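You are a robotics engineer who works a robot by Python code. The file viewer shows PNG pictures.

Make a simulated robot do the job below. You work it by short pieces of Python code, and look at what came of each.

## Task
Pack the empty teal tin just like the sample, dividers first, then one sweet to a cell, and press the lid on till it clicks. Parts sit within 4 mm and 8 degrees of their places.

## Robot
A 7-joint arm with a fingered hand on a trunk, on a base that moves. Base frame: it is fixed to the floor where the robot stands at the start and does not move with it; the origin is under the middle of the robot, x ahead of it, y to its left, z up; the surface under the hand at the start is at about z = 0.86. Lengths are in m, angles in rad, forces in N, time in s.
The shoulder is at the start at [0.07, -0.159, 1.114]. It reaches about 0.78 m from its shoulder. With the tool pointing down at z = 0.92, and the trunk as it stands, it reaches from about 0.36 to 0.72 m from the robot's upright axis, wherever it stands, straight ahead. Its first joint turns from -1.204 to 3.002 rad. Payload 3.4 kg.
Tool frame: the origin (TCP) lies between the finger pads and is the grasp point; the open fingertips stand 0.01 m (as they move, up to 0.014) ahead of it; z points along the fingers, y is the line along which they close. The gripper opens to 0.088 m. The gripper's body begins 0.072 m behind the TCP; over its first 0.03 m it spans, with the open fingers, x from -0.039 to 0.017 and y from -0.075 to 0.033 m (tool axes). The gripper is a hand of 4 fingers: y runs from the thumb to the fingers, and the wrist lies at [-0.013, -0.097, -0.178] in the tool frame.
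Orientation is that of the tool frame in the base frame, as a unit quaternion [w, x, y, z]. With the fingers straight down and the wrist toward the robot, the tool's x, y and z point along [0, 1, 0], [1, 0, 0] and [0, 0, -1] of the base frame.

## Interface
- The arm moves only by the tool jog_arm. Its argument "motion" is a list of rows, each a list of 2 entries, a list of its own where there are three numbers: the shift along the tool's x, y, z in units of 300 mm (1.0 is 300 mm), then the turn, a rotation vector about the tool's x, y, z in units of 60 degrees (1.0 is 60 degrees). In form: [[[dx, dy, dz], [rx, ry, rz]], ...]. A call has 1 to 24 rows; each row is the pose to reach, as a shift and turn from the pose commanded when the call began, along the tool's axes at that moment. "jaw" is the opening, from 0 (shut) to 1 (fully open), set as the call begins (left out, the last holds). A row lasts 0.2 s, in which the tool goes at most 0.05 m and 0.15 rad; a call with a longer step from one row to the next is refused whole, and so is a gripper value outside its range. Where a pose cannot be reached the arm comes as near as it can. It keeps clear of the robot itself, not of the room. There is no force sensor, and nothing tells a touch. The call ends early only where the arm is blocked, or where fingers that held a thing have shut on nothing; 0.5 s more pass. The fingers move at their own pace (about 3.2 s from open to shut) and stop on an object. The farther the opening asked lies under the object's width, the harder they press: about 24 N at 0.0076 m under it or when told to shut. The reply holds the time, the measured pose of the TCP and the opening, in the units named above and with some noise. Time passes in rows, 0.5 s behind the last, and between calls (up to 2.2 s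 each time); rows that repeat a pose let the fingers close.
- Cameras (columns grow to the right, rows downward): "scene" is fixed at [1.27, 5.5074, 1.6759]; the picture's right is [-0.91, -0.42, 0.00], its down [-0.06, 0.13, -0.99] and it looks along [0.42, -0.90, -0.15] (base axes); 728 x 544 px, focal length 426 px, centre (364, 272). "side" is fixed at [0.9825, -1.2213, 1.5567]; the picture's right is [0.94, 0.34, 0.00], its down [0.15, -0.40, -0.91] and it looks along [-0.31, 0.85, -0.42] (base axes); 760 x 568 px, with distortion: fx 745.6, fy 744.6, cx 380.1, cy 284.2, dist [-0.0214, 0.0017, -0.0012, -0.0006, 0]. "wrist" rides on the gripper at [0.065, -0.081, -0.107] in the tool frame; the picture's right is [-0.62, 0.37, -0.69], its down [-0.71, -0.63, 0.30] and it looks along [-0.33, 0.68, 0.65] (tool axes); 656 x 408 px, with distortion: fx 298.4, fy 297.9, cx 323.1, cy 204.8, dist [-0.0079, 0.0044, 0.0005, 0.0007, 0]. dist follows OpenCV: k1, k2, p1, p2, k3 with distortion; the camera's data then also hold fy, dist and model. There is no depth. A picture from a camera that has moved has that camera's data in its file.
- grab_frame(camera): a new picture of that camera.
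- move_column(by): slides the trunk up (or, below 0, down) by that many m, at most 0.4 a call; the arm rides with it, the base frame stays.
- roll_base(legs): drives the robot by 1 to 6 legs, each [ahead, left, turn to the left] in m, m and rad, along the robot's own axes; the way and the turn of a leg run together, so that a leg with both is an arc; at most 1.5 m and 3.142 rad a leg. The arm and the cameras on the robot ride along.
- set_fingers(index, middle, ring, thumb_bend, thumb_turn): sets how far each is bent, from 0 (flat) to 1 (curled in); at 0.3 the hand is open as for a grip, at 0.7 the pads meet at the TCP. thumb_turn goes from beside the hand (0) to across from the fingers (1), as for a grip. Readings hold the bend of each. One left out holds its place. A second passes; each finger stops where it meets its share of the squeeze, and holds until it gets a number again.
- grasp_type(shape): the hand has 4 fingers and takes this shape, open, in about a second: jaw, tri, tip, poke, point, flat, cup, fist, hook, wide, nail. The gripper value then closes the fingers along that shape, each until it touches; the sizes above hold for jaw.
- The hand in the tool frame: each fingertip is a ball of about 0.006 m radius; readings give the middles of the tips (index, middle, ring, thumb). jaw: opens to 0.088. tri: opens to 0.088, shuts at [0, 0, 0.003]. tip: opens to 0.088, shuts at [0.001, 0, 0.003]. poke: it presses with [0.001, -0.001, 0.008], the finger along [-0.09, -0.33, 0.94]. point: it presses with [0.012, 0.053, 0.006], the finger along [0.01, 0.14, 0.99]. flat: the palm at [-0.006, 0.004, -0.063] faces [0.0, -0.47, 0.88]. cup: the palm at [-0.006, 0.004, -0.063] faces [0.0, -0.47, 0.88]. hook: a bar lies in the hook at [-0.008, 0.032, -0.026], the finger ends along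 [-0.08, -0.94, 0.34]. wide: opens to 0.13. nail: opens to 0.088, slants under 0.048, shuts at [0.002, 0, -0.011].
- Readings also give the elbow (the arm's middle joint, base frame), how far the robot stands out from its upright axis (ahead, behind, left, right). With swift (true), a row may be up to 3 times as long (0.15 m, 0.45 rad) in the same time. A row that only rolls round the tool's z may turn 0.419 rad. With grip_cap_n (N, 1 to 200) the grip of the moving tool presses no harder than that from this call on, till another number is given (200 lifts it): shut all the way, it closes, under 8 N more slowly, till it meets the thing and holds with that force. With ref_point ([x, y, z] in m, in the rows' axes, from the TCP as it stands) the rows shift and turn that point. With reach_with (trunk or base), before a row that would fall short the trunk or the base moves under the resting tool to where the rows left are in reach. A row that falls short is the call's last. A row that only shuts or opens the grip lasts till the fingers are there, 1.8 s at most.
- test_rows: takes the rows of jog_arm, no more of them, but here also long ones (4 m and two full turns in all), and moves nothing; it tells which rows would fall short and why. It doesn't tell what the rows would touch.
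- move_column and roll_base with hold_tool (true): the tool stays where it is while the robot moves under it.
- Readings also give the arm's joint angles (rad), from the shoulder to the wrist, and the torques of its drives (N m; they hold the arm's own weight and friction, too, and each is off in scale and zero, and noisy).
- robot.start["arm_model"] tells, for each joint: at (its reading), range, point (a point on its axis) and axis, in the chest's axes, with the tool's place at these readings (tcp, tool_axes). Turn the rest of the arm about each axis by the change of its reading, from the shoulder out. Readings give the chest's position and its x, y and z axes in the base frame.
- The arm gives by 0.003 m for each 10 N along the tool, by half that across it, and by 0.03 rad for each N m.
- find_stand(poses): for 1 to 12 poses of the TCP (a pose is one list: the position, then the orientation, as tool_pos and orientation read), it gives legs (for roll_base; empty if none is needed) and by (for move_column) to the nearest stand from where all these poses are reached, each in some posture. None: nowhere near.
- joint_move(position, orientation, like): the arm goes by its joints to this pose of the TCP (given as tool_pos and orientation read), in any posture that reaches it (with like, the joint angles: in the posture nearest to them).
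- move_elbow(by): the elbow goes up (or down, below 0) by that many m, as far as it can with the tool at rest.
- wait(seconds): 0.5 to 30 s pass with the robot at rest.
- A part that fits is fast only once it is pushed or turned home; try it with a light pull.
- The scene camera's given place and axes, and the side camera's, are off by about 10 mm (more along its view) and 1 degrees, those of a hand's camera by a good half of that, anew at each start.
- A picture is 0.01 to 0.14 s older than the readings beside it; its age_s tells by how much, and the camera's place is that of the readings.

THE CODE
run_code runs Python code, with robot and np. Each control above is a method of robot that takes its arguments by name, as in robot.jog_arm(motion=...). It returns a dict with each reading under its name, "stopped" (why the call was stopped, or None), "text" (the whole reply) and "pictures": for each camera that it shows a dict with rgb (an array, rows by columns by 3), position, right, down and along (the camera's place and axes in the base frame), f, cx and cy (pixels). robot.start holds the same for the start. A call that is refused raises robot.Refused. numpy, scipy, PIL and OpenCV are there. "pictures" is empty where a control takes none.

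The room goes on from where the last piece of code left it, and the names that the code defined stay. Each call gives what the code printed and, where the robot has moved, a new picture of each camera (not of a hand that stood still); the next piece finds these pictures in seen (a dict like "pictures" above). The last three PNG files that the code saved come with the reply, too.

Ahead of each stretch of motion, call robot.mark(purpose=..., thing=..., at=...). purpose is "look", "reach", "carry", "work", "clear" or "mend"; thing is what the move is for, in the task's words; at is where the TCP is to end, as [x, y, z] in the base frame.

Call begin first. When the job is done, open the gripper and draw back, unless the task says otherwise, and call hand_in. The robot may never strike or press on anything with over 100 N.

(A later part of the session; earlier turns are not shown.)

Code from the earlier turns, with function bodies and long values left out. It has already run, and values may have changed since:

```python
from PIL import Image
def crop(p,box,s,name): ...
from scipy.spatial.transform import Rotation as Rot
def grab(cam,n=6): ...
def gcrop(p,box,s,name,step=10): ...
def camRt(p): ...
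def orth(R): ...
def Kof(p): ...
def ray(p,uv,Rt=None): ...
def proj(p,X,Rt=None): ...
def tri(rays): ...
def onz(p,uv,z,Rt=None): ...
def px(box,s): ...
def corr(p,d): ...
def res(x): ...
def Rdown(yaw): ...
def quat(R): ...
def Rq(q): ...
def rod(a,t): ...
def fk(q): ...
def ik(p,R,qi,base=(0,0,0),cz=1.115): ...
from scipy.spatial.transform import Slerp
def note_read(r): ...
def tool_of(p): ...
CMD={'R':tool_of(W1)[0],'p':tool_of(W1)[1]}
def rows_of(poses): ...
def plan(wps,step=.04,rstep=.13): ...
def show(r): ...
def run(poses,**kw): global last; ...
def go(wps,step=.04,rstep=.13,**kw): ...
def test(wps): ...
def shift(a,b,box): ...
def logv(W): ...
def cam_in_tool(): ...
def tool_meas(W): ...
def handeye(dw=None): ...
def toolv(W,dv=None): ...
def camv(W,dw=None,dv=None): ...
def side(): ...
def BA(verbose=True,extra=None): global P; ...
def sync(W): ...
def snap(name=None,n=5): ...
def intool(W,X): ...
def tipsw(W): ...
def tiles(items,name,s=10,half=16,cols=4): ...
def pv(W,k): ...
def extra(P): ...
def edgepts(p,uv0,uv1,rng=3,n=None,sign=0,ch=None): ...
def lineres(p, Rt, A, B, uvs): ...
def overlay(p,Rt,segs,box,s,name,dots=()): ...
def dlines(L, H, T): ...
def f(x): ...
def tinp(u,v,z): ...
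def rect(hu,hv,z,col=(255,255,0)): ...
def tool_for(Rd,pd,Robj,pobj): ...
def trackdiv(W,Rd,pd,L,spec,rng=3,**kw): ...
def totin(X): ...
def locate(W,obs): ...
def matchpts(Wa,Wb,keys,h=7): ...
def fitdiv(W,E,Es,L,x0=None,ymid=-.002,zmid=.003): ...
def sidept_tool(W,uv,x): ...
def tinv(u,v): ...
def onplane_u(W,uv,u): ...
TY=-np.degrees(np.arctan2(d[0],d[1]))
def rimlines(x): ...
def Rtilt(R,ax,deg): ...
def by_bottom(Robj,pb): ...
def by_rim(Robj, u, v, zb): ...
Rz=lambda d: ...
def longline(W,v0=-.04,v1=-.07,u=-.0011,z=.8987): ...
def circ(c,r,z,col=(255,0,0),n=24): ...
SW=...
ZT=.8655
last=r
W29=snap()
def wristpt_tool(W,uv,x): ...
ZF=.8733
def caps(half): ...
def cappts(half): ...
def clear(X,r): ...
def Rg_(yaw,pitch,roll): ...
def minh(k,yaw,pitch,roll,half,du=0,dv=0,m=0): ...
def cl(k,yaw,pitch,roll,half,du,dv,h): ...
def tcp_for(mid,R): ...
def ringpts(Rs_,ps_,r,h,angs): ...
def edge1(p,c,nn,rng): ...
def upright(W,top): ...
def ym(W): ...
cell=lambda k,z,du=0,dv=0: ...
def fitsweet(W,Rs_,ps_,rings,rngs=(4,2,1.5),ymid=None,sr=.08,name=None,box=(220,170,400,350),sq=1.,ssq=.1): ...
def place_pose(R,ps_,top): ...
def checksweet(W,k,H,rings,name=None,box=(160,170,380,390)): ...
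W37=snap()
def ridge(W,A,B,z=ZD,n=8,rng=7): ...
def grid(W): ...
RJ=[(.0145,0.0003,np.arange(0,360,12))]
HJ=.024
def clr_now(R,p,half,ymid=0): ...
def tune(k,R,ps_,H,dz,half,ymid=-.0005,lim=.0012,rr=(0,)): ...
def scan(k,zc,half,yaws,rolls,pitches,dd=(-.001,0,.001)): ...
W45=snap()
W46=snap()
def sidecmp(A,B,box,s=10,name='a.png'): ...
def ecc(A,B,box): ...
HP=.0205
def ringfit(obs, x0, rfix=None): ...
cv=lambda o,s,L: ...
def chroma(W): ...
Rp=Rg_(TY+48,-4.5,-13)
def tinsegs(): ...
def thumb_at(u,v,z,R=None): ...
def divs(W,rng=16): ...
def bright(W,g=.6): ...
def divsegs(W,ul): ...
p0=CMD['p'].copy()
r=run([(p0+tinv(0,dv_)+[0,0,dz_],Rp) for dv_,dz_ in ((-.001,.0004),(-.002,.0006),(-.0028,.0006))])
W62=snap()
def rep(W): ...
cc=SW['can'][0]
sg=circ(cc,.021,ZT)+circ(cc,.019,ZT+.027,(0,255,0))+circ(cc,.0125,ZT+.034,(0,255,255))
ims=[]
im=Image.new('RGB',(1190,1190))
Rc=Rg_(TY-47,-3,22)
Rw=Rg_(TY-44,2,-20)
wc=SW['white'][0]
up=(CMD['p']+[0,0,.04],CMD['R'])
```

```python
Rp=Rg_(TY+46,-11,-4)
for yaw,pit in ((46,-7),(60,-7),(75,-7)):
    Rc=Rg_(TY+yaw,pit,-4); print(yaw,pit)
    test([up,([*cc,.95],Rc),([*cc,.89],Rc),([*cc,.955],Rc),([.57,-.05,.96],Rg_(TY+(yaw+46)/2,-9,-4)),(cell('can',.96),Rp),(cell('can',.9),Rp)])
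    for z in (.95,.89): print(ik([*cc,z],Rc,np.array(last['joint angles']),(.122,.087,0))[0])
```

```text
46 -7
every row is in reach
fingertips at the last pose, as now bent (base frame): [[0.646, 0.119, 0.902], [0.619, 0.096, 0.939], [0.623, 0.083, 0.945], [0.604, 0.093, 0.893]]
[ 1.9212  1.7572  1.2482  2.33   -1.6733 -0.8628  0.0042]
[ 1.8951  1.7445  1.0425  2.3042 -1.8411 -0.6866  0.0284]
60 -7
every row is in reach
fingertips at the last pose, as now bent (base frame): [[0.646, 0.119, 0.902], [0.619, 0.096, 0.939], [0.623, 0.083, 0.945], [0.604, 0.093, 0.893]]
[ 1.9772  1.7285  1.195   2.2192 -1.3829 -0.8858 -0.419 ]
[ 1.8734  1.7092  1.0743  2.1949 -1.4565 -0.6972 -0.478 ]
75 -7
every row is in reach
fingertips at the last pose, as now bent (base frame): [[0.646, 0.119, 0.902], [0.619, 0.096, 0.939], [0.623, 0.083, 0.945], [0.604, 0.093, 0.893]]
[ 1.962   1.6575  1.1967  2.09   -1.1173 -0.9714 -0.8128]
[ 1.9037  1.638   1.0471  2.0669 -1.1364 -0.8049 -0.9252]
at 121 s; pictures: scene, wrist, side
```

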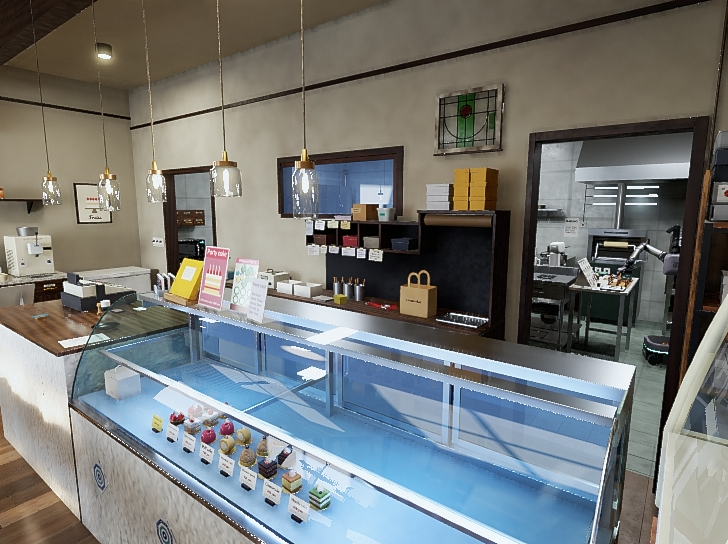

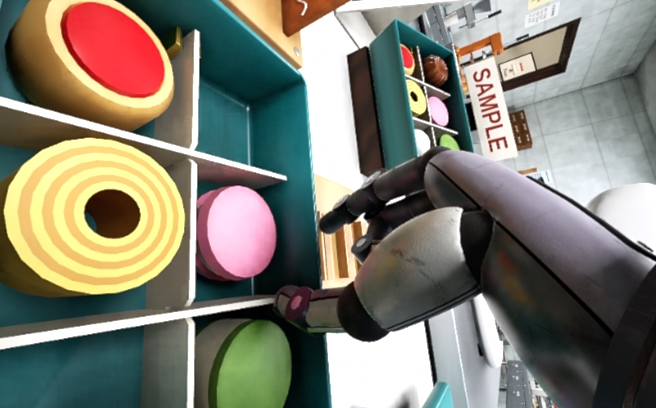

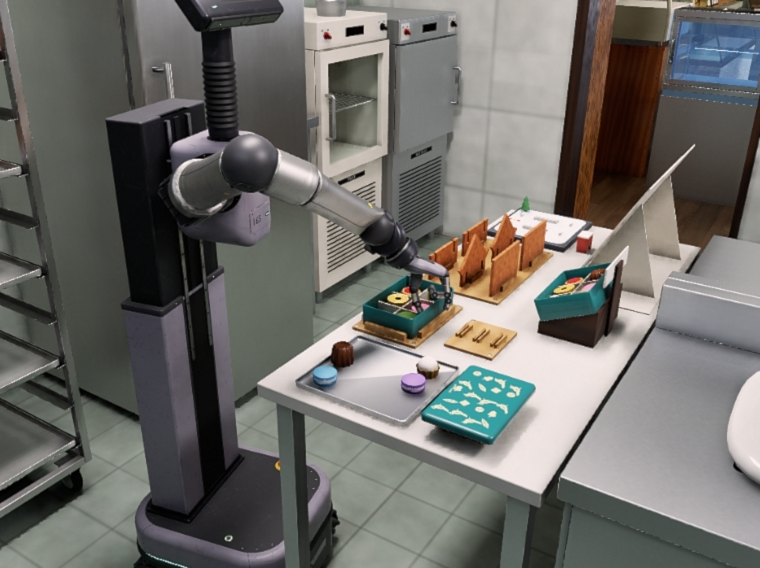

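```python
p0=CMD['p'].copy()
robot.mark(purpose='clear',thing='short divider',at=(p0+[0,0,.03]).tolist())
r=go([(p0+tinv(0,.0008)+[0,0,.001],None),(p0+tinv(0,.001)+[0,0,.005],None),(p0+tinv(0,.001)+[0,0,.015],None),(p0+[0,-.003,.032],None)])
W63=snap()
if r['stopped']: sync(W63)
rep(W63)
Rg=Rg_(TY+52,-7,-4); ct=np.array([.5292,-.1492,.9]); pg=tcp_for(ct-[0,0,.011],Rg)
robot.mark(purpose='reach',thing='canelé',at=pg.tolist())
p0=CMD['p'].copy(); R0=CMD['R'].copy(); sl=Slerp([0,1],Rot.from_matrix([R0,Rg]))
r=go([(p0+[-.01,-.018,.007],sl(.1).as_matrix()),([pg[0]+.012,pg[1]+.02,.943],sl(.9).as_matrix()),([pg[0],pg[1],.924],Rg,.016)],jaw=.6)
W64=snap()
if r['stopped']: sync(W64)
def cansegs(c): return circ(c,.0205,c[2]-.0345)+circ(c,.019,c[2]-.0065,(0,255,0))+circ(c,.013,c[2],(0,255,255))+circ(c,.0003,c[2],(0,255,255))
overlay(bright(W64),camv(W64),cansegs(ct),(190,190,350,350),6,'a.png')
```

```text
t 122.5 stopped None pos [0.6454, 0.0289, 0.9397] err mm [ 1.5 -1.3  0.6] rot err deg [-0.02  0.06 -0.37] w 0.0397
  q [2.286, 0.602, 0.7, 2.023, -2.08, -0.576, 1.04] tau [11.5, -2.32, 4.29, -3.52, -0.09, 0.18, -0.03] chest [0.1223, 0.0874, 1.1142]
  tips [[0.0006, 0.0248, 0.0028], [-0.0062, -0.003, -0.0401], [-0.0213, -0.0055, -0.0462], [-0.0003, -0.0266, 0.0026]] bend [0.52, 0.93, 0.95, 0.51, 1.0]
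tool [0.6447 0.0291 0.9395] err mm [ 0.8 -1.1  0.4] rot [-0.12  0.11 -0.22]
thumb [ 45.  -36.1 935. ]
long v+ -1.0 (8); long mid -0.9 (8); long v- -1.0 (6); s+ near 25.9 (4); s+ far 28.3 (8); s- near -28.6 (7); s- far -29.7 (7); 
sweet top in tool mm [ 45.7 -14.1  34.1] axis in tool [ 0.225 -0.076  0.971] scale y,x [1.    1.002] tilt deg (base x,y) [ 0. -0.] top base [0.6147 0.053  0.8951] tin mm [ 27.6   0.8 895.1] med res 0.04 30
pink off its place (u,v) mm [1.6 1.7]
s+ angle 3.3 deg, v at crossing 26.6 mm (18 pts, u -42..49)
s- angle -1.4 deg, v at crossing -29.0 mm (16 pts, u -33..44)
t 124.9 stopped None pos [0.5272, -0.1477, 0.9258] err mm [-1.6  1.6  1.8] rot err deg [ 0.01 -0.19 -0.15] w 0.051
  q [2.669, 1.925, 0.538, 2.285, -1.714, -1.033, -0.206] tau [3.77, -6.95, 5.11, -0.09, 0.13, 0.42, -0.02] chest [0.1212, 0.0866, 1.1145]
  tips [[-0.0001, 0.0313, 0.0032], [-0.0062, -0.003, -0.0401], [-0.0213, -0.0055, -0.0462], [-0.0009, -0.0325, 0.0014]] bend [0.46, 0.93, 0.95, 0.48, 0.99]
tool [ 0.5275 -0.1482  0.9262] err mm [-1.3  1.   2.2] rot [-0.06 -0.19 -0.08]
at 125 s; pictures: scene, wrist, side, b.png, a.png
```

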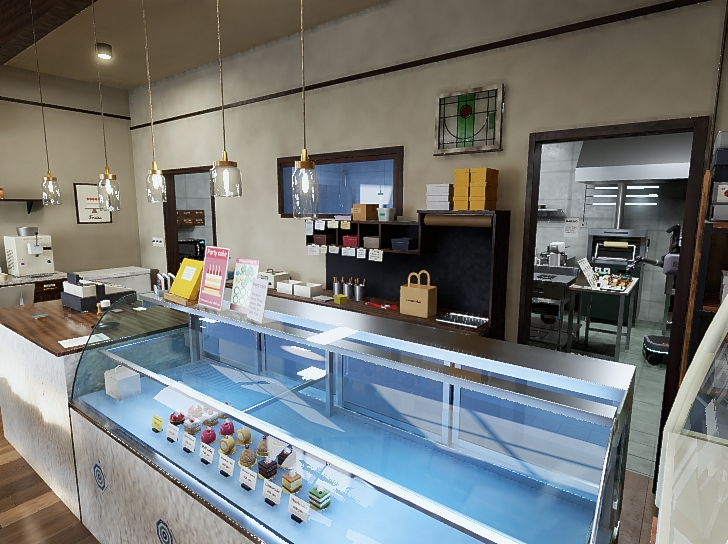

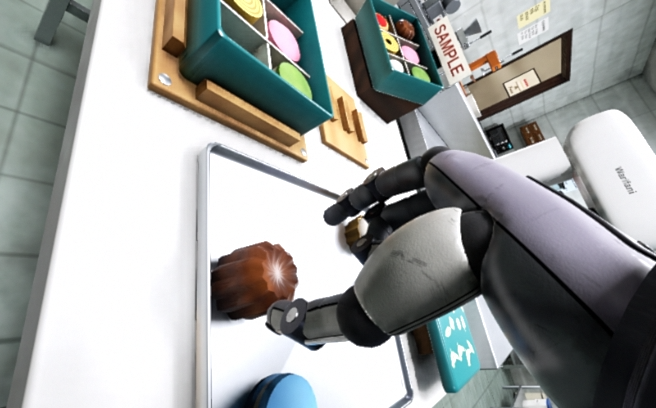

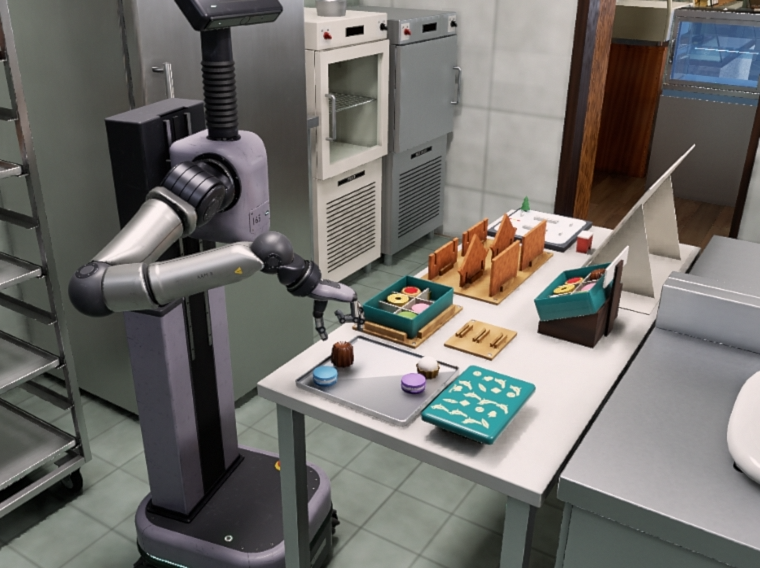

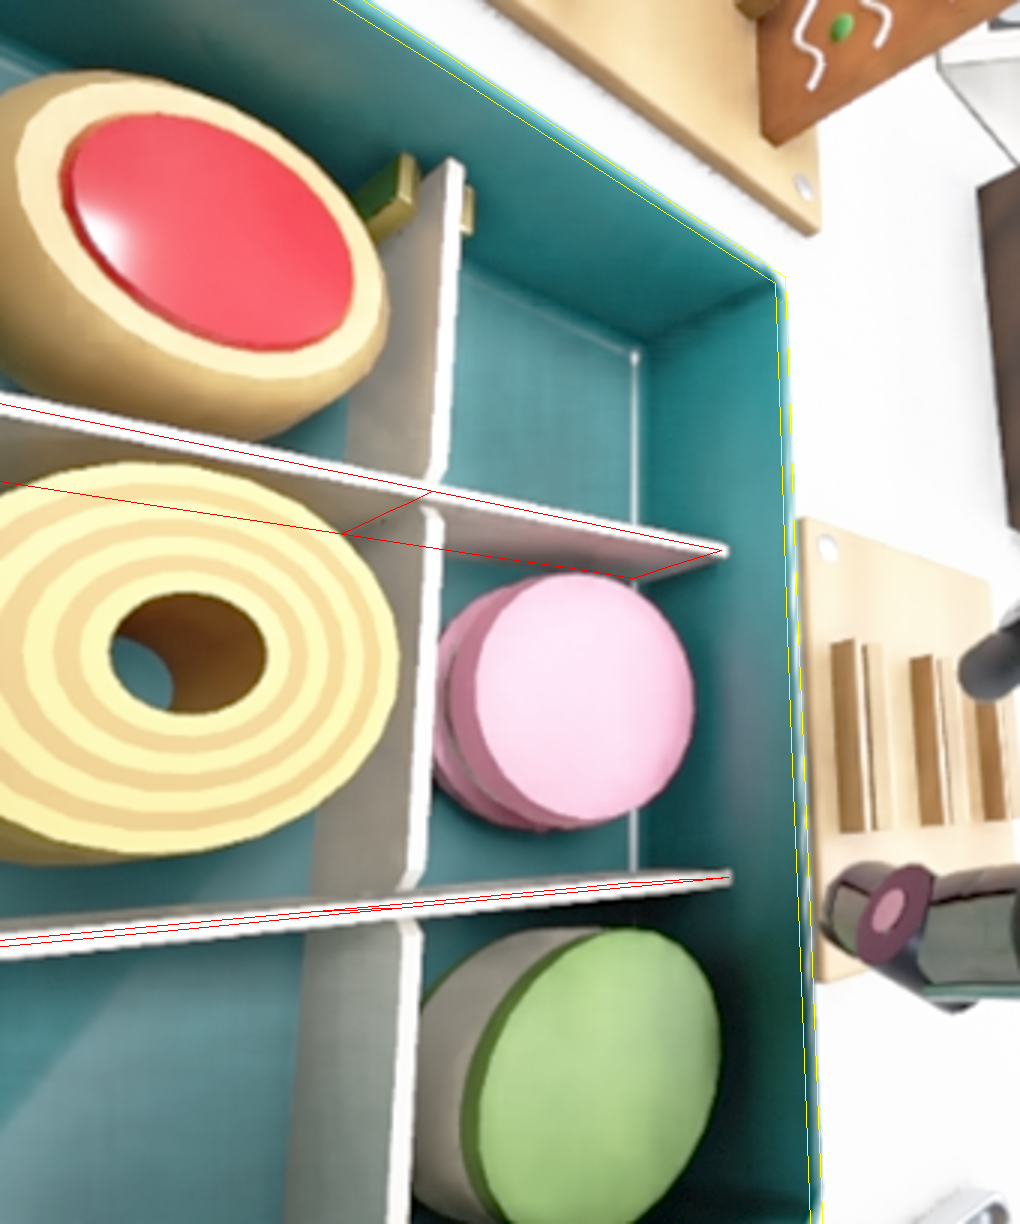

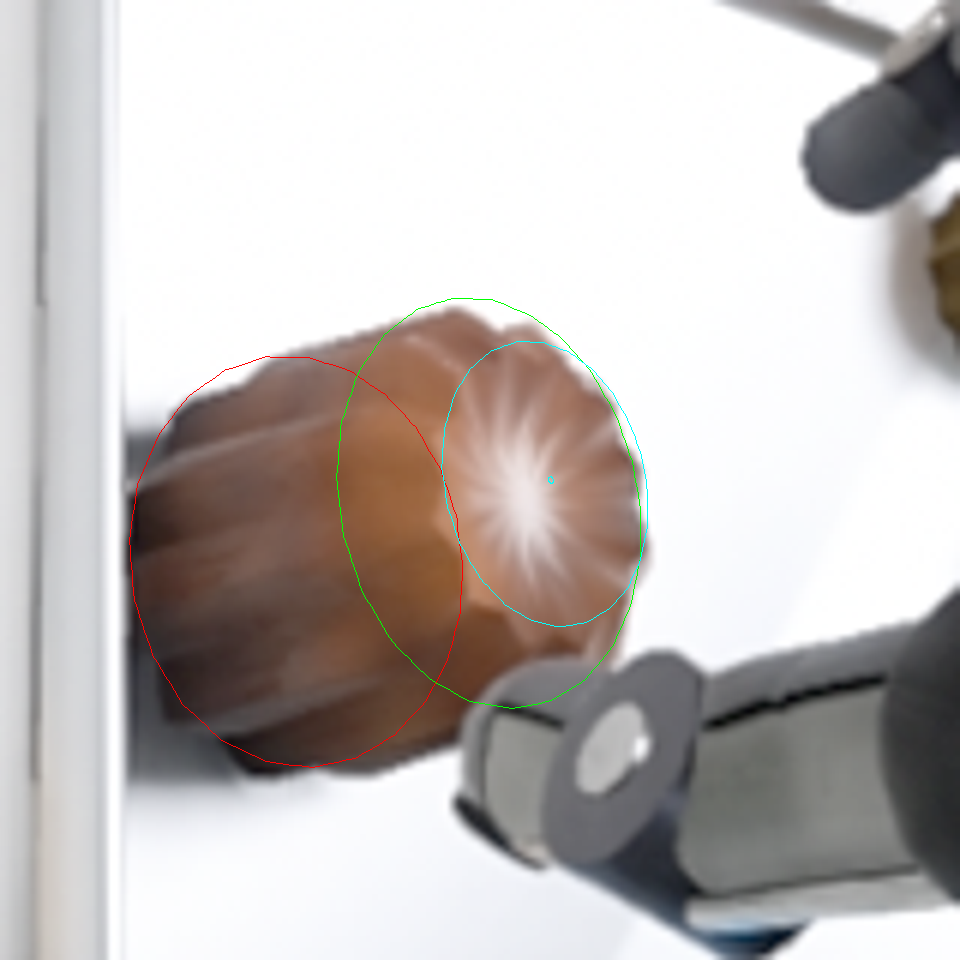

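```python
ct=np.array([.529,-.15,.9]); pg=tcp_for(ct-[0,0,.011],Rg)+Rg[:,1]*.001+[.0005,0,-.0003]
r=go([(pg+[0,0,.02],None,.014),(pg+[0,0,.006],None,.008),(pg,None,.004)])
W65=snap()
overlay(bright(W65),camv(W65),cansegs(ct),(220,170,390,340),6,'a.png')
Rt_,p_t=toolv(W65); print(np.round((Rt_@np.array([0,ym(W65),.003])+p_t-ct)*1000,1))
```

```text
t 126.4 stopped None pos [0.5294, -0.1507, 0.8916] err mm [-0.5 -1.3 -0.2] rot err deg [ 0.01 -0.19 -0.15] w 0.051
  q [2.56, 1.901, 0.508, 2.262, -1.758, -0.902, -0.229] tau [3.58, -6.77, 4.58, 0.15, 0.08, 0.53, 0.01] chest [0.121, 0.0868, 1.114]
  tips [[-0.0001, 0.0313, 0.0032], [-0.0062, -0.003, -0.0401], [-0.0213, -0.0055, -0.0462], [-0.0009, -0.0325, 0.0014]] bend [0.46, 0.93, 0.95, 0.48, 0.99]
tool [ 0.5294 -0.1501  0.892 ] err mm [-0.5 -0.6  0.2] rot [-0.07 -0.12 -0.13]
[  0.6  -0.2 -11. ]
at 126 s; pictures: scene, wrist, side, a.png
```

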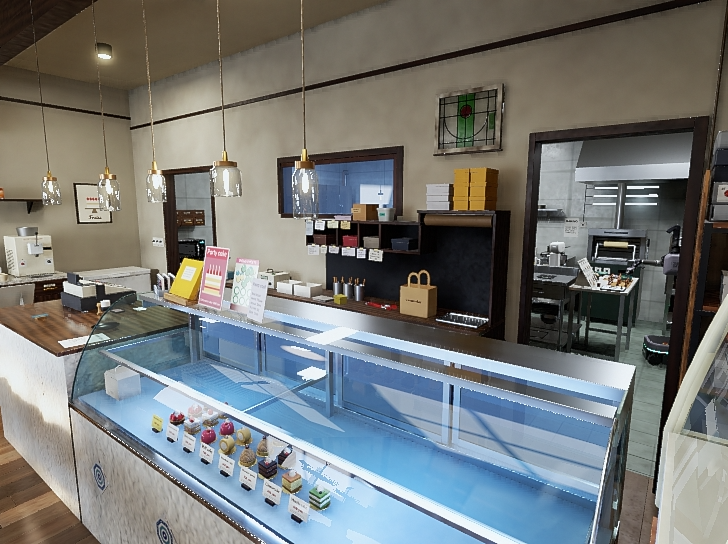

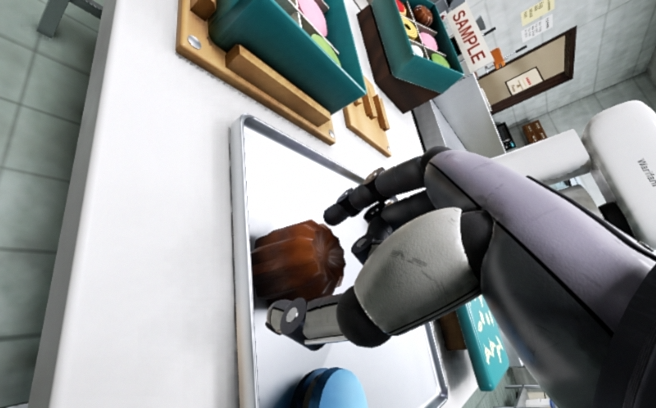

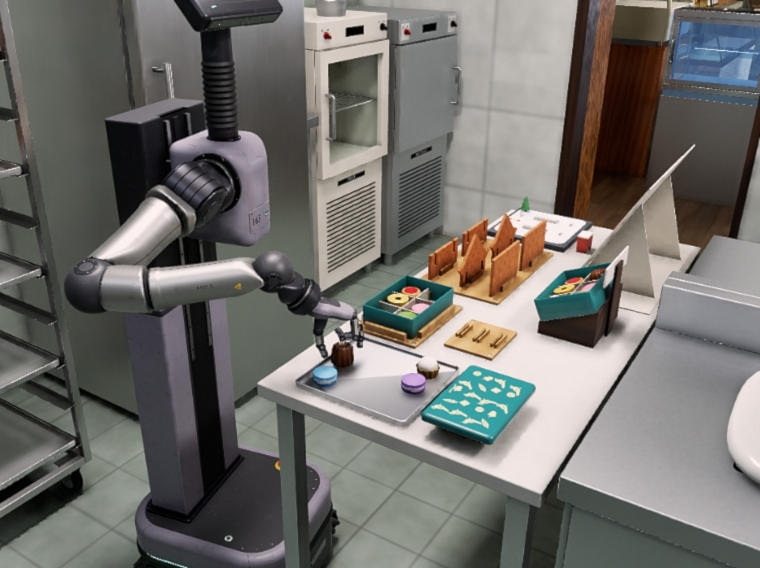

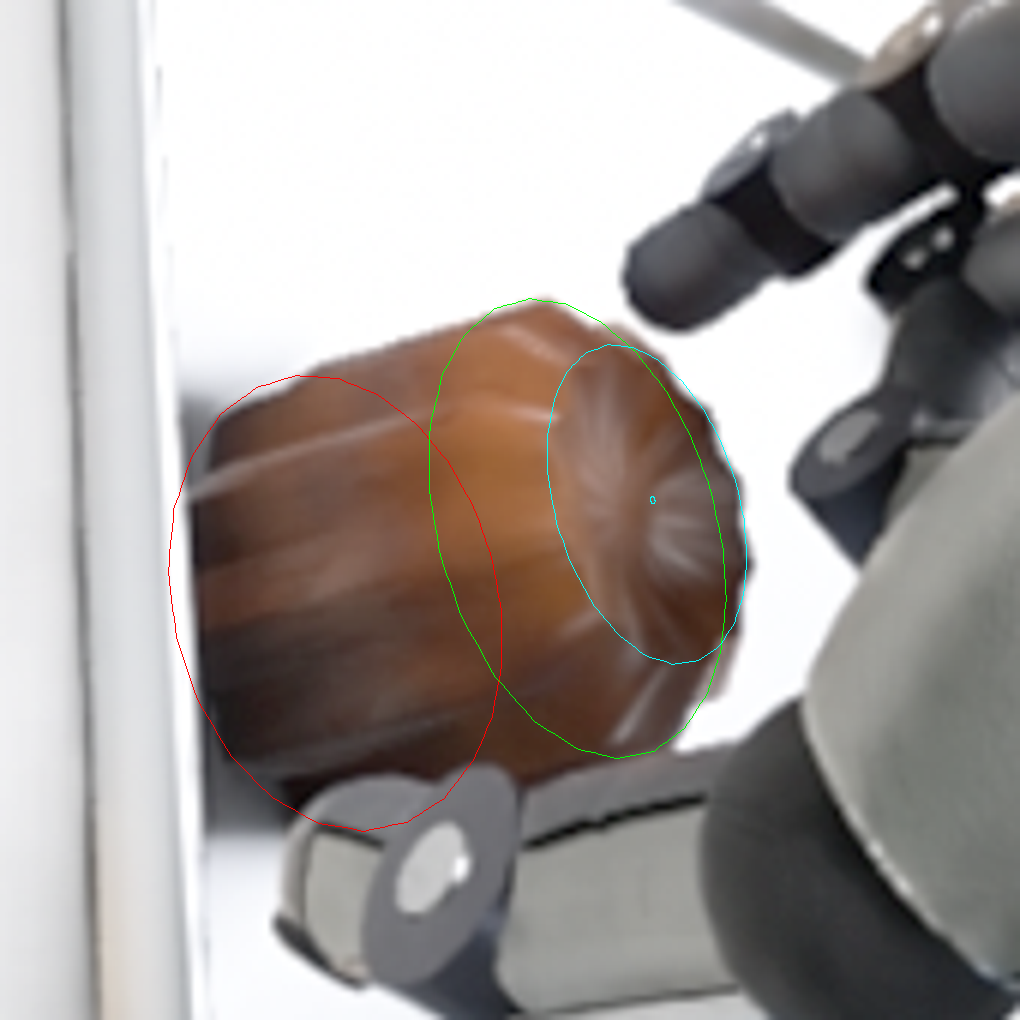

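```python
p1=CMD['p'].copy()
r=run([(p1,Rg)],jaw=0,grip_cap_n=2.5)
W66=snap()
overlay(bright(W66),camv(W66),cansegs(ct),(220,170,390,340),6,'a.png')
Rt_,p_t=toolv(W66); print(np.round((Rt_@np.array([0,ym(W66),.003])+p_t-ct)*1000,1))
```

```text
t 128.0 stopped None pos [0.5297, -0.1503, 0.8913] err mm [-0.2 -0.9 -0.5] rot err deg [-0.09 -0.14 -0.16] w 0.0319
  q [2.562, 1.897, 0.504, 2.262, -1.759, -0.901, -0.227] tau [4.19, -7.49, 4.61, 0.24, 0.14, 0.44, 0.01] chest [0.121, 0.0868, 1.114]
  tips [[-0.0002, 0.0202, 0.0032], [-0.0072, -0.0028, -0.0425], [-0.0211, -0.0062, -0.0506], [0.0, -0.0237, 0.0013]] bend [0.56, 0.96, 0.97, 0.53, 1.0]
tool [ 0.5297 -0.1496  0.8918] err mm [-0.2 -0.2 -0. ] rot [-0.11 -0.09 -0.14]
[ -0.   -0.5 -11.4]
at 128 s; pictures: scene, wrist, side, a.png
```

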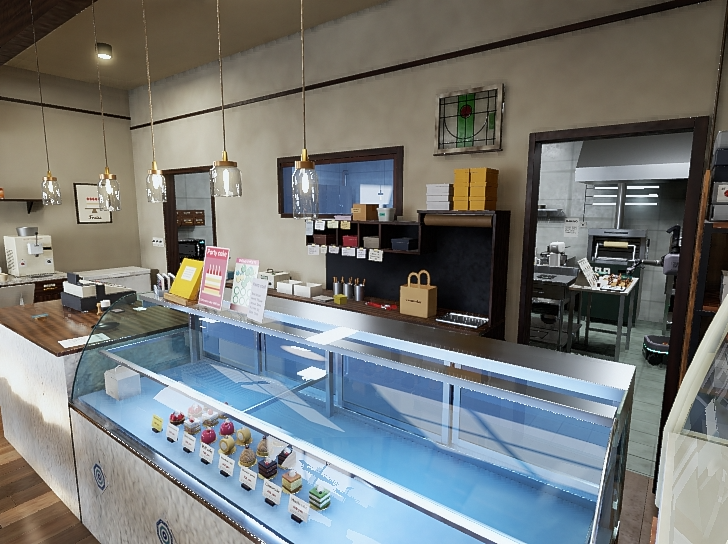

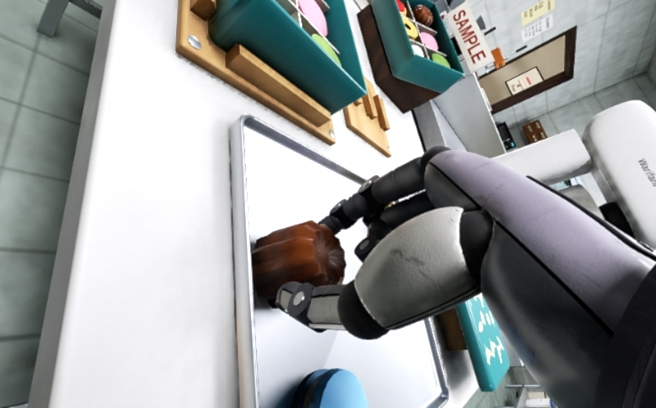

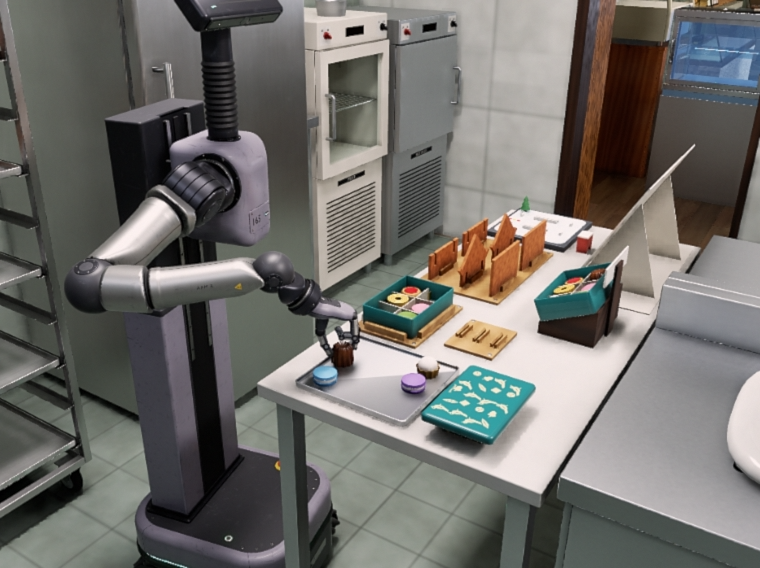

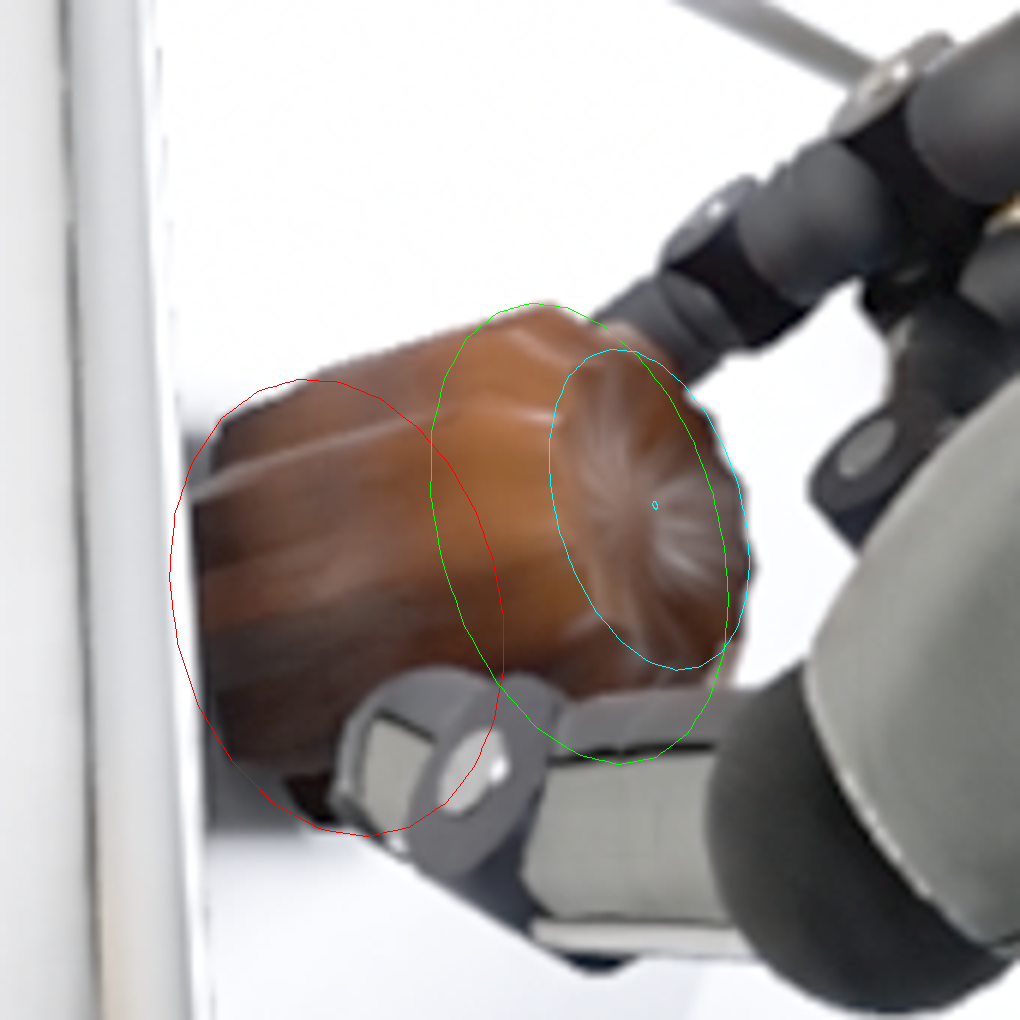

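```python
HC=.0345
Rs_,ps_=upright(W66,ct)
for zc in (.898,.900): print(zc,scan('can',zc,.024,(44,46,48),(-6,-4,-2),(-10,-8,-6),dd=(-.001,-.0005,0,.0005,.001)))
Rp=Rg_(TY+46,-8,-4)
pb=place_pose(Rp,ps_,cell('can',ZF+HC+.003))
robot.mark(purpose='carry',thing='canelé',at=pb.tolist())
p0=CMD['p'].copy()
r=go([(p0+[0,0,.007],None,.008),(p0+[0,0,.025],None,.02),(p0+[.004,.012,.05],None,.03),([.55,-.095,.958],None,.03),([pb[0]-.012,pb[1]-.034,.96],Rp,.035),([pb[0]-.003,pb[1]-.009,.956],Rp,.016),([pb[0],pb[1],.946],Rp,.008)])
W67=snap()
def toolsegs(R,p,rings):
    sg=[]
    for r_,h in rings:
        X=ringpts(R,p,r_,h,np.arange(0,361,12.)); sg+=[(X[i],X[i+1]) for i in range(len(X)-1)]
    return sg
CR=[(.0205,.0345),(.019,.0065),(.013,0)]
overlay(bright(W67),handeye(),toolsegs(Rs_,ps_,CR),(220,170,390,340),6,'a.png')
grid(W67); divs(W67)
overlay(W67,camv(W67),tinsegs(),(0,100,400,408),3,'b.png')
```

```text
0.898 (np.float64(-0.42000000000000004), 44, -8, -2, -0.001, -0.001, (np.float64(-0.4), np.float64(-0.4), np.float64(13.5)))
0.9 (np.float64(0.04000000000000001), 44, -10, -6, -0.0005, -0.001, (np.float64(0.1), np.float64(0.1), np.float64(17.2)))
t 131.5 stopped None pos [0.6263, 0.1055, 0.9461] err mm [ 0.3 -0.6  0.1] rot err deg [-0.06  0.12  0.07] w 0.0321
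  q [2.143, 0.56, 0.918, 2.025, -2.117, -0.648, 1.216] tau [11.11, -1.51, 5.17, -2.99, -0.3, 0.12, 0.05] chest [0.1218, 0.0873, 1.1144]
  tips [[-0.0002, 0.0202, 0.0032], [-0.0068, -0.0028, -0.0432], [-0.0214, -0.005, -0.0494], [0.0, -0.0237, 0.0013]] bend [0.56, 0.96, 0.98, 0.53, 1.0]
tool [0.6273 0.1058 0.9467] err mm [ 1.3 -0.3  0.7] rot [0.02 0.09 0.16]
long v+ -1.5 (8); long mid -1.4 (4); s+ near 26.2 (6); s+ far 28.7 (6); 
s+ angle 3.4 deg, v at crossing 27.3 mm (18 pts, u -46..38)
at 132 s; pictures: scene, wrist, side, a.png, b.png
```

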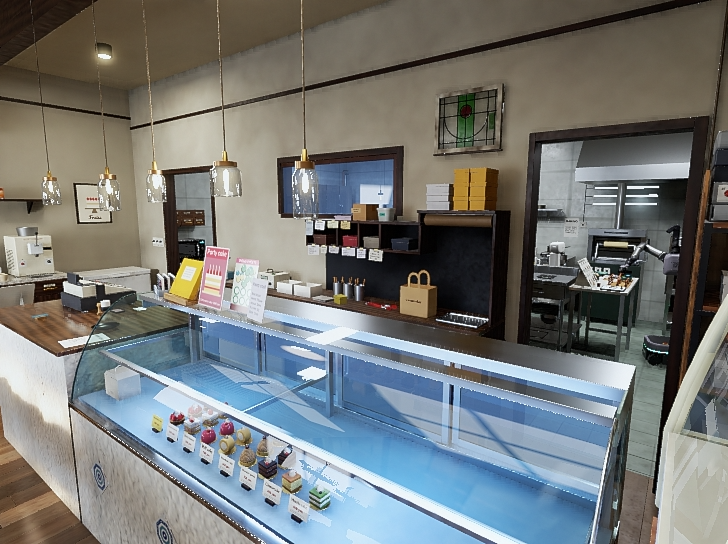

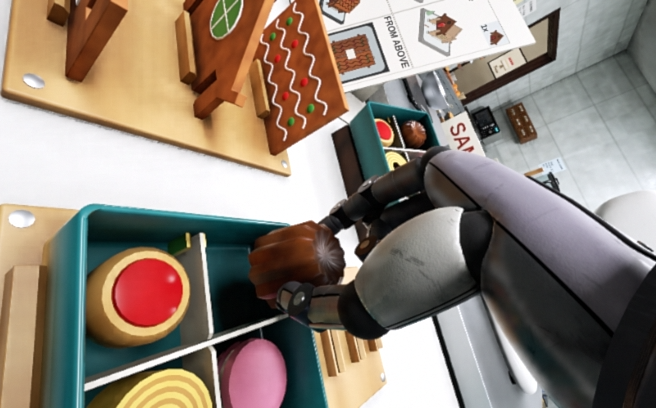

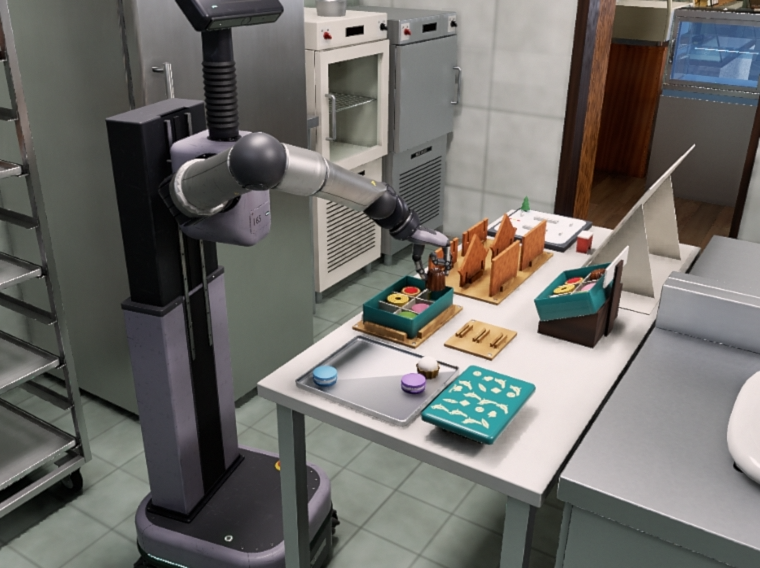

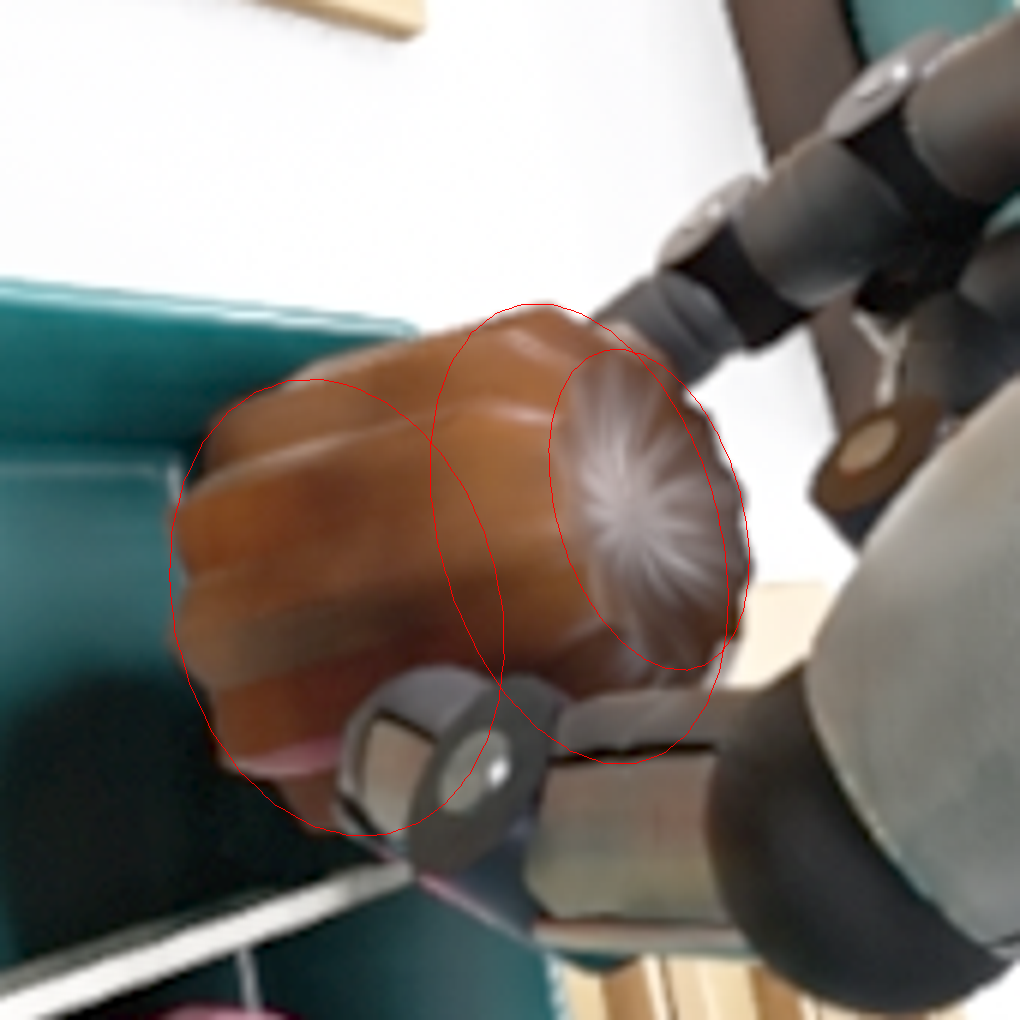

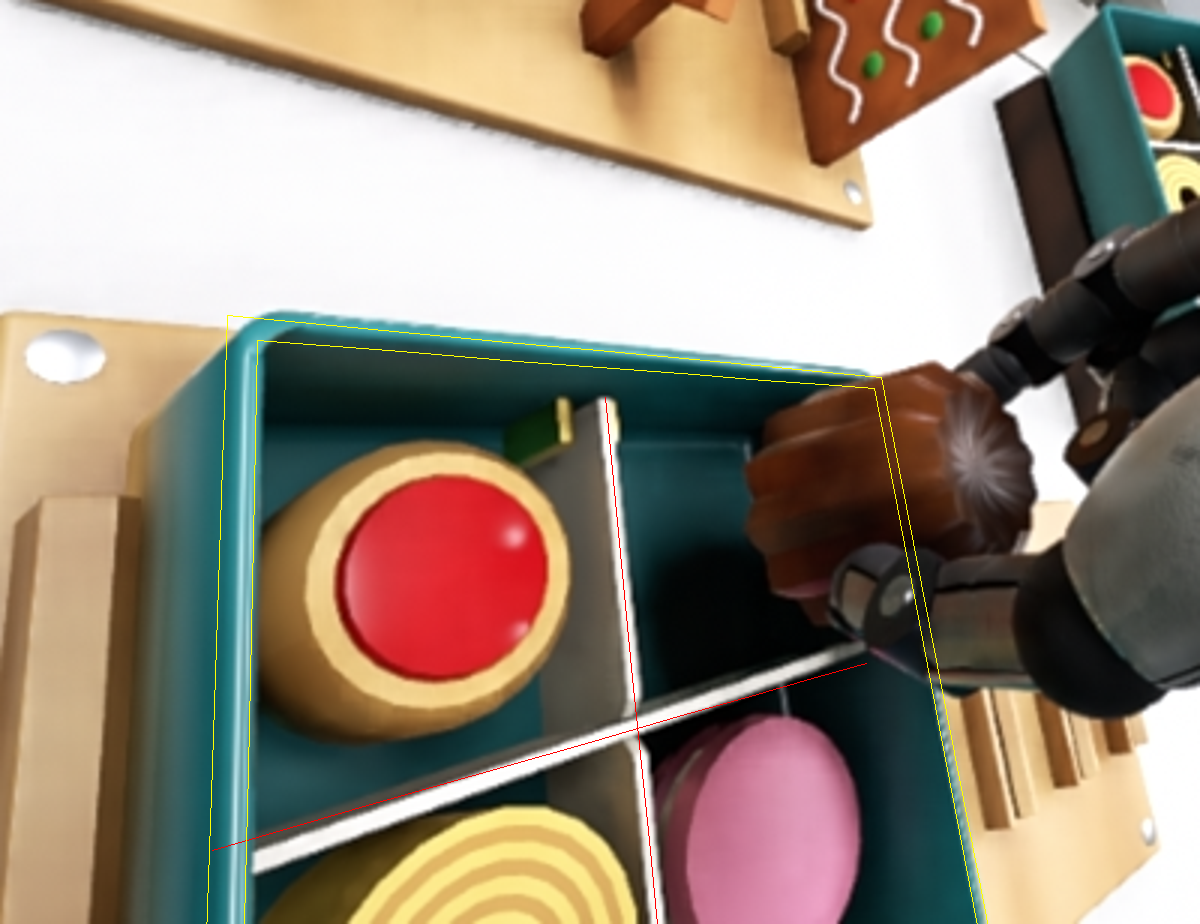

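```python
U0,V0=-.0013,-.0002
checksweet(W67,'jam',HJ+.0005,RJ)
pb=place_pose(Rp,ps_,cell('can',ZF+HC+.003,-.0004,-.0002))
print([clr_now(Rp,pb+[0,0,e],.022,-.0015) for e in (0,.005,.01)],[clr_now(Rp,pb+[0,0,e],.024,-.0007) for e in (0,.005,.01)])
pc=pb-[.0005,0,0]
r=go([(pc+[0,0,.024],None,.011),(pc+[0,0,.006],None,.006)])
W68=snap()
grid(W68); divs(W68)
Rt_,p_t=toolv(W68); print('top',np.round((totin(Rt_@ps_+p_t)-totin(cell('can',ZF+HC)))*1000,1),clr_now(Rt_,p_t,.022,-.0015),clr_now(Rt_,p_t-[0,0,.006],.024,-.0007))
overlay(W68,camv(W68),tinsegs(),(100,130,400,380),4,'b.png')
```

```text
sweet top in tool mm [ 42.6 -46.   40. ] axis in tool [ 0.068 -0.139  0.988] scale y,x [0.999 1.001] tilt deg (base x,y) [ 0. -0.] top base [0.5723 0.117  0.8979] tin mm [-27.8  54.  897.9] med res 0.03 30
jam off its place (u,v) mm [ 1.3 -1.1]
[array([-0.5,  2.2, 15.2]), array([ 1.2,  3.7, 19.8]), array([ 3.8,  6.1, 24.6])] [array([-2.1,  1.5, 15.1]), array([ 0.4,  2.9, 19.8]), array([ 2.3,  5.4, 24.5])]
t 133.1 stopped None pos [0.6252, 0.1061, 0.907] err mm [-0.1 -0.5 -1.6] rot err deg [-0.06  0.12  0.07] w 0.0318
  q [2.03, 0.548, 0.915, 2.016, -2.292, -0.661, 1.323] tau [11.93, -1.07, 4.92, -2.84, -0.14, 0.19, -0.07] chest [0.1218, 0.0873, 1.1144]
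  tips [[-0.0002, 0.0202, 0.0032], [-0.0068, -0.0028, -0.0432], [-0.0214, -0.005, -0.0494], [0.0013, -0.024, 0.0025]] bend [0.57, 0.96, 0.98, 0.55, 1.0]
tool [0.6253 0.1074 0.9072] err mm [ 0.1  0.8 -1.3] rot [-0.05  0.11  0.09]
long v+ -2.4 (8); long mid -2.3 (4); s+ near 26.0 (3); 
s+ angle 3.4 deg, v at crossing 26.6 mm (12 pts, u -41..14)
top [-1.   0.5  7.7] [ 0.4  3.7 19.7] [-2.9  0.7 14.1]
at 133 s; pictures: scene, wrist, side, b.png
```

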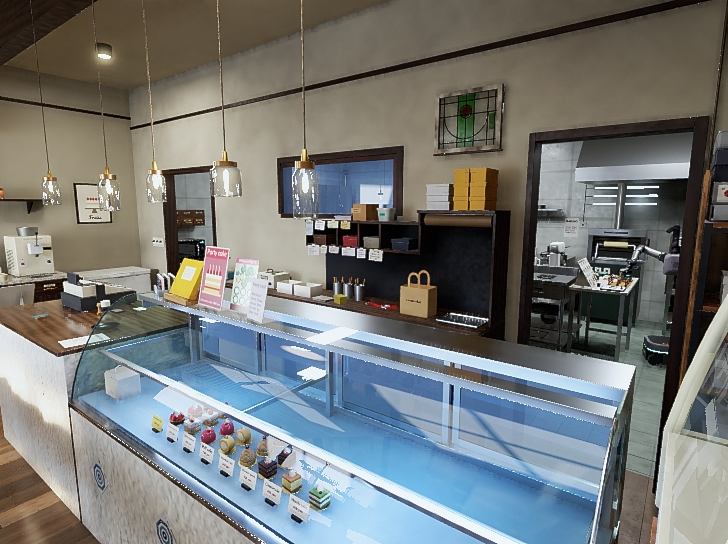

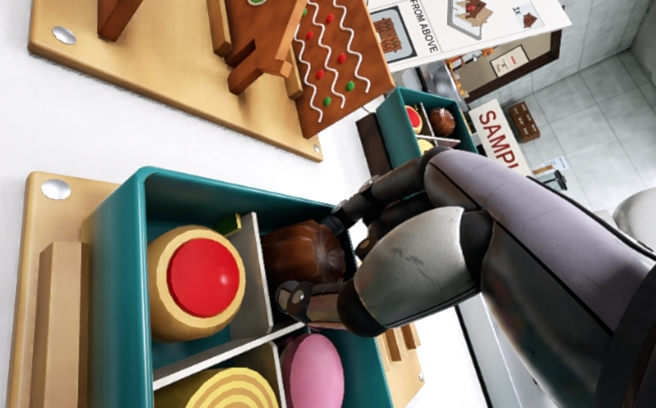

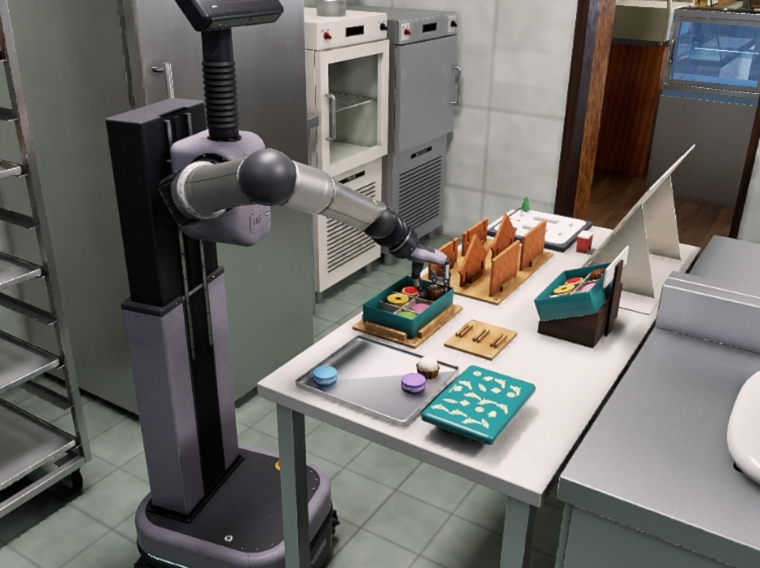

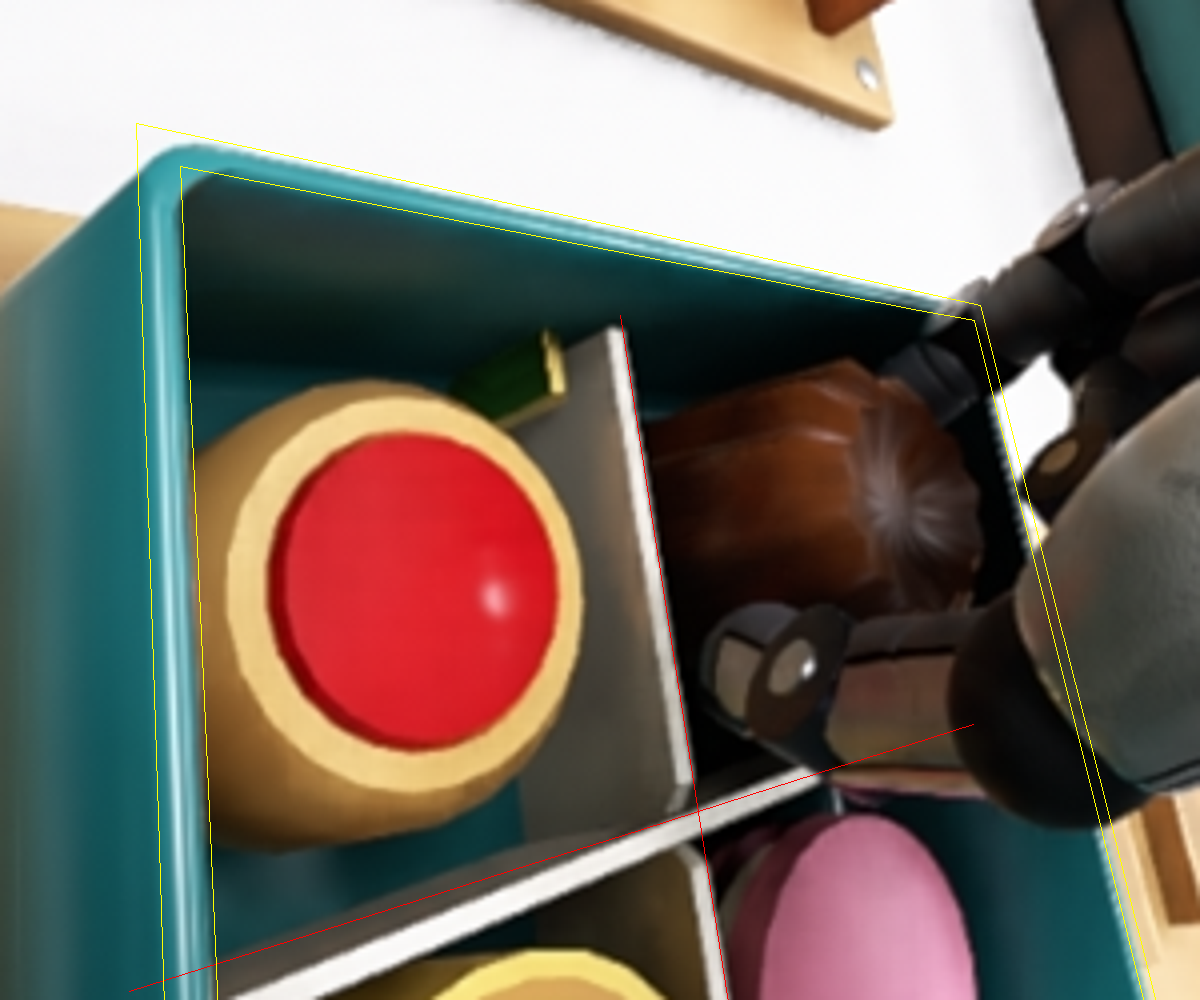

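```python
d_=tinv(-.0002,-.0014)+[0,0,-.0035]
print(clr_now(Rt_,p_t+d_,.022,-.0015),clr_now(Rt_,p_t+d_+[0,0,.001],.0243,-.0007))
r=go([(CMD['p']+d_,None,.002)])
robot.mark(purpose='clear',thing='canelé',at=(CMD['p']+[0,0,.04]).tolist())
p0=CMD['p'].copy()
r=run([(p0+[0,0,.0005],Rp),(p0+[0,0,.001],Rp),(p0+[0,0,.002],Rp),(p0+[0,0,.003],Rp)],jaw=.415)
W69=snap()
if r['stopped']: sync(W69)
grid(W69); divs(W69)
overlay(bright(W69),camv(W69),tinsegs()+cansegs(cell('can',ZF+HC+.0005)),(170,170,390,360),5,'b.png')
```

```text
[ 0.2  1.9 16.5] [-0.9  1.1 17.3]
t 133.9 stopped None pos [0.6255, 0.1056, 0.9057] err mm [0.7 0.4 0.6] rot err deg [-0.06  0.12  0.07] w 0.0318
  q [2.023, 0.552, 0.911, 2.014, -2.302, -0.658, 1.325] tau [11.22, -0.26, 4.85, -2.27, -0.35, 0.15, 0.04] chest [0.1219, 0.0873, 1.1144]
  tips [[-0.0002, 0.0202, 0.0032], [-0.0068, -0.0028, -0.0432], [-0.0214, -0.005, -0.0494], [0.0013, -0.024, 0.0025]] bend [0.57, 0.96, 0.98, 0.55, 1.0]
t 135.4 stopped None pos [0.6248, 0.1053, 0.9072] err mm [ 0.   0.1 -0.9] rot err deg [0.04 0.06 0.08] w 0.0368
  q [2.03, 0.555, 0.911, 2.019, -2.295, -0.66, 1.321] tau [11.99, -0.37, 4.83, -2.16, -0.13, 0.12, -0.02] chest [0.1217, 0.0873, 1.1144]
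  tips [[0.0003, 0.0246, 0.0034], [-0.0071, -0.0028, -0.0397], [-0.0212, -0.0055, -0.0466], [-0.0005, -0.0252, 0.0024]] bend [0.53, 0.93, 0.95, 0.53, 1.0]
tool [0.6248 0.1055 0.9076] err mm [ 0.   0.2 -0.5] rot [-0.01  0.14  0.1 ]
long v+ -1.9 (8); long mid -1.8 (4); s+ near 26.1 (3); 
s+ angle 3.3 deg, v at crossing 26.7 mm (12 pts, u -45..10)
at 135 s; pictures: scene, wrist, side, b.png
```

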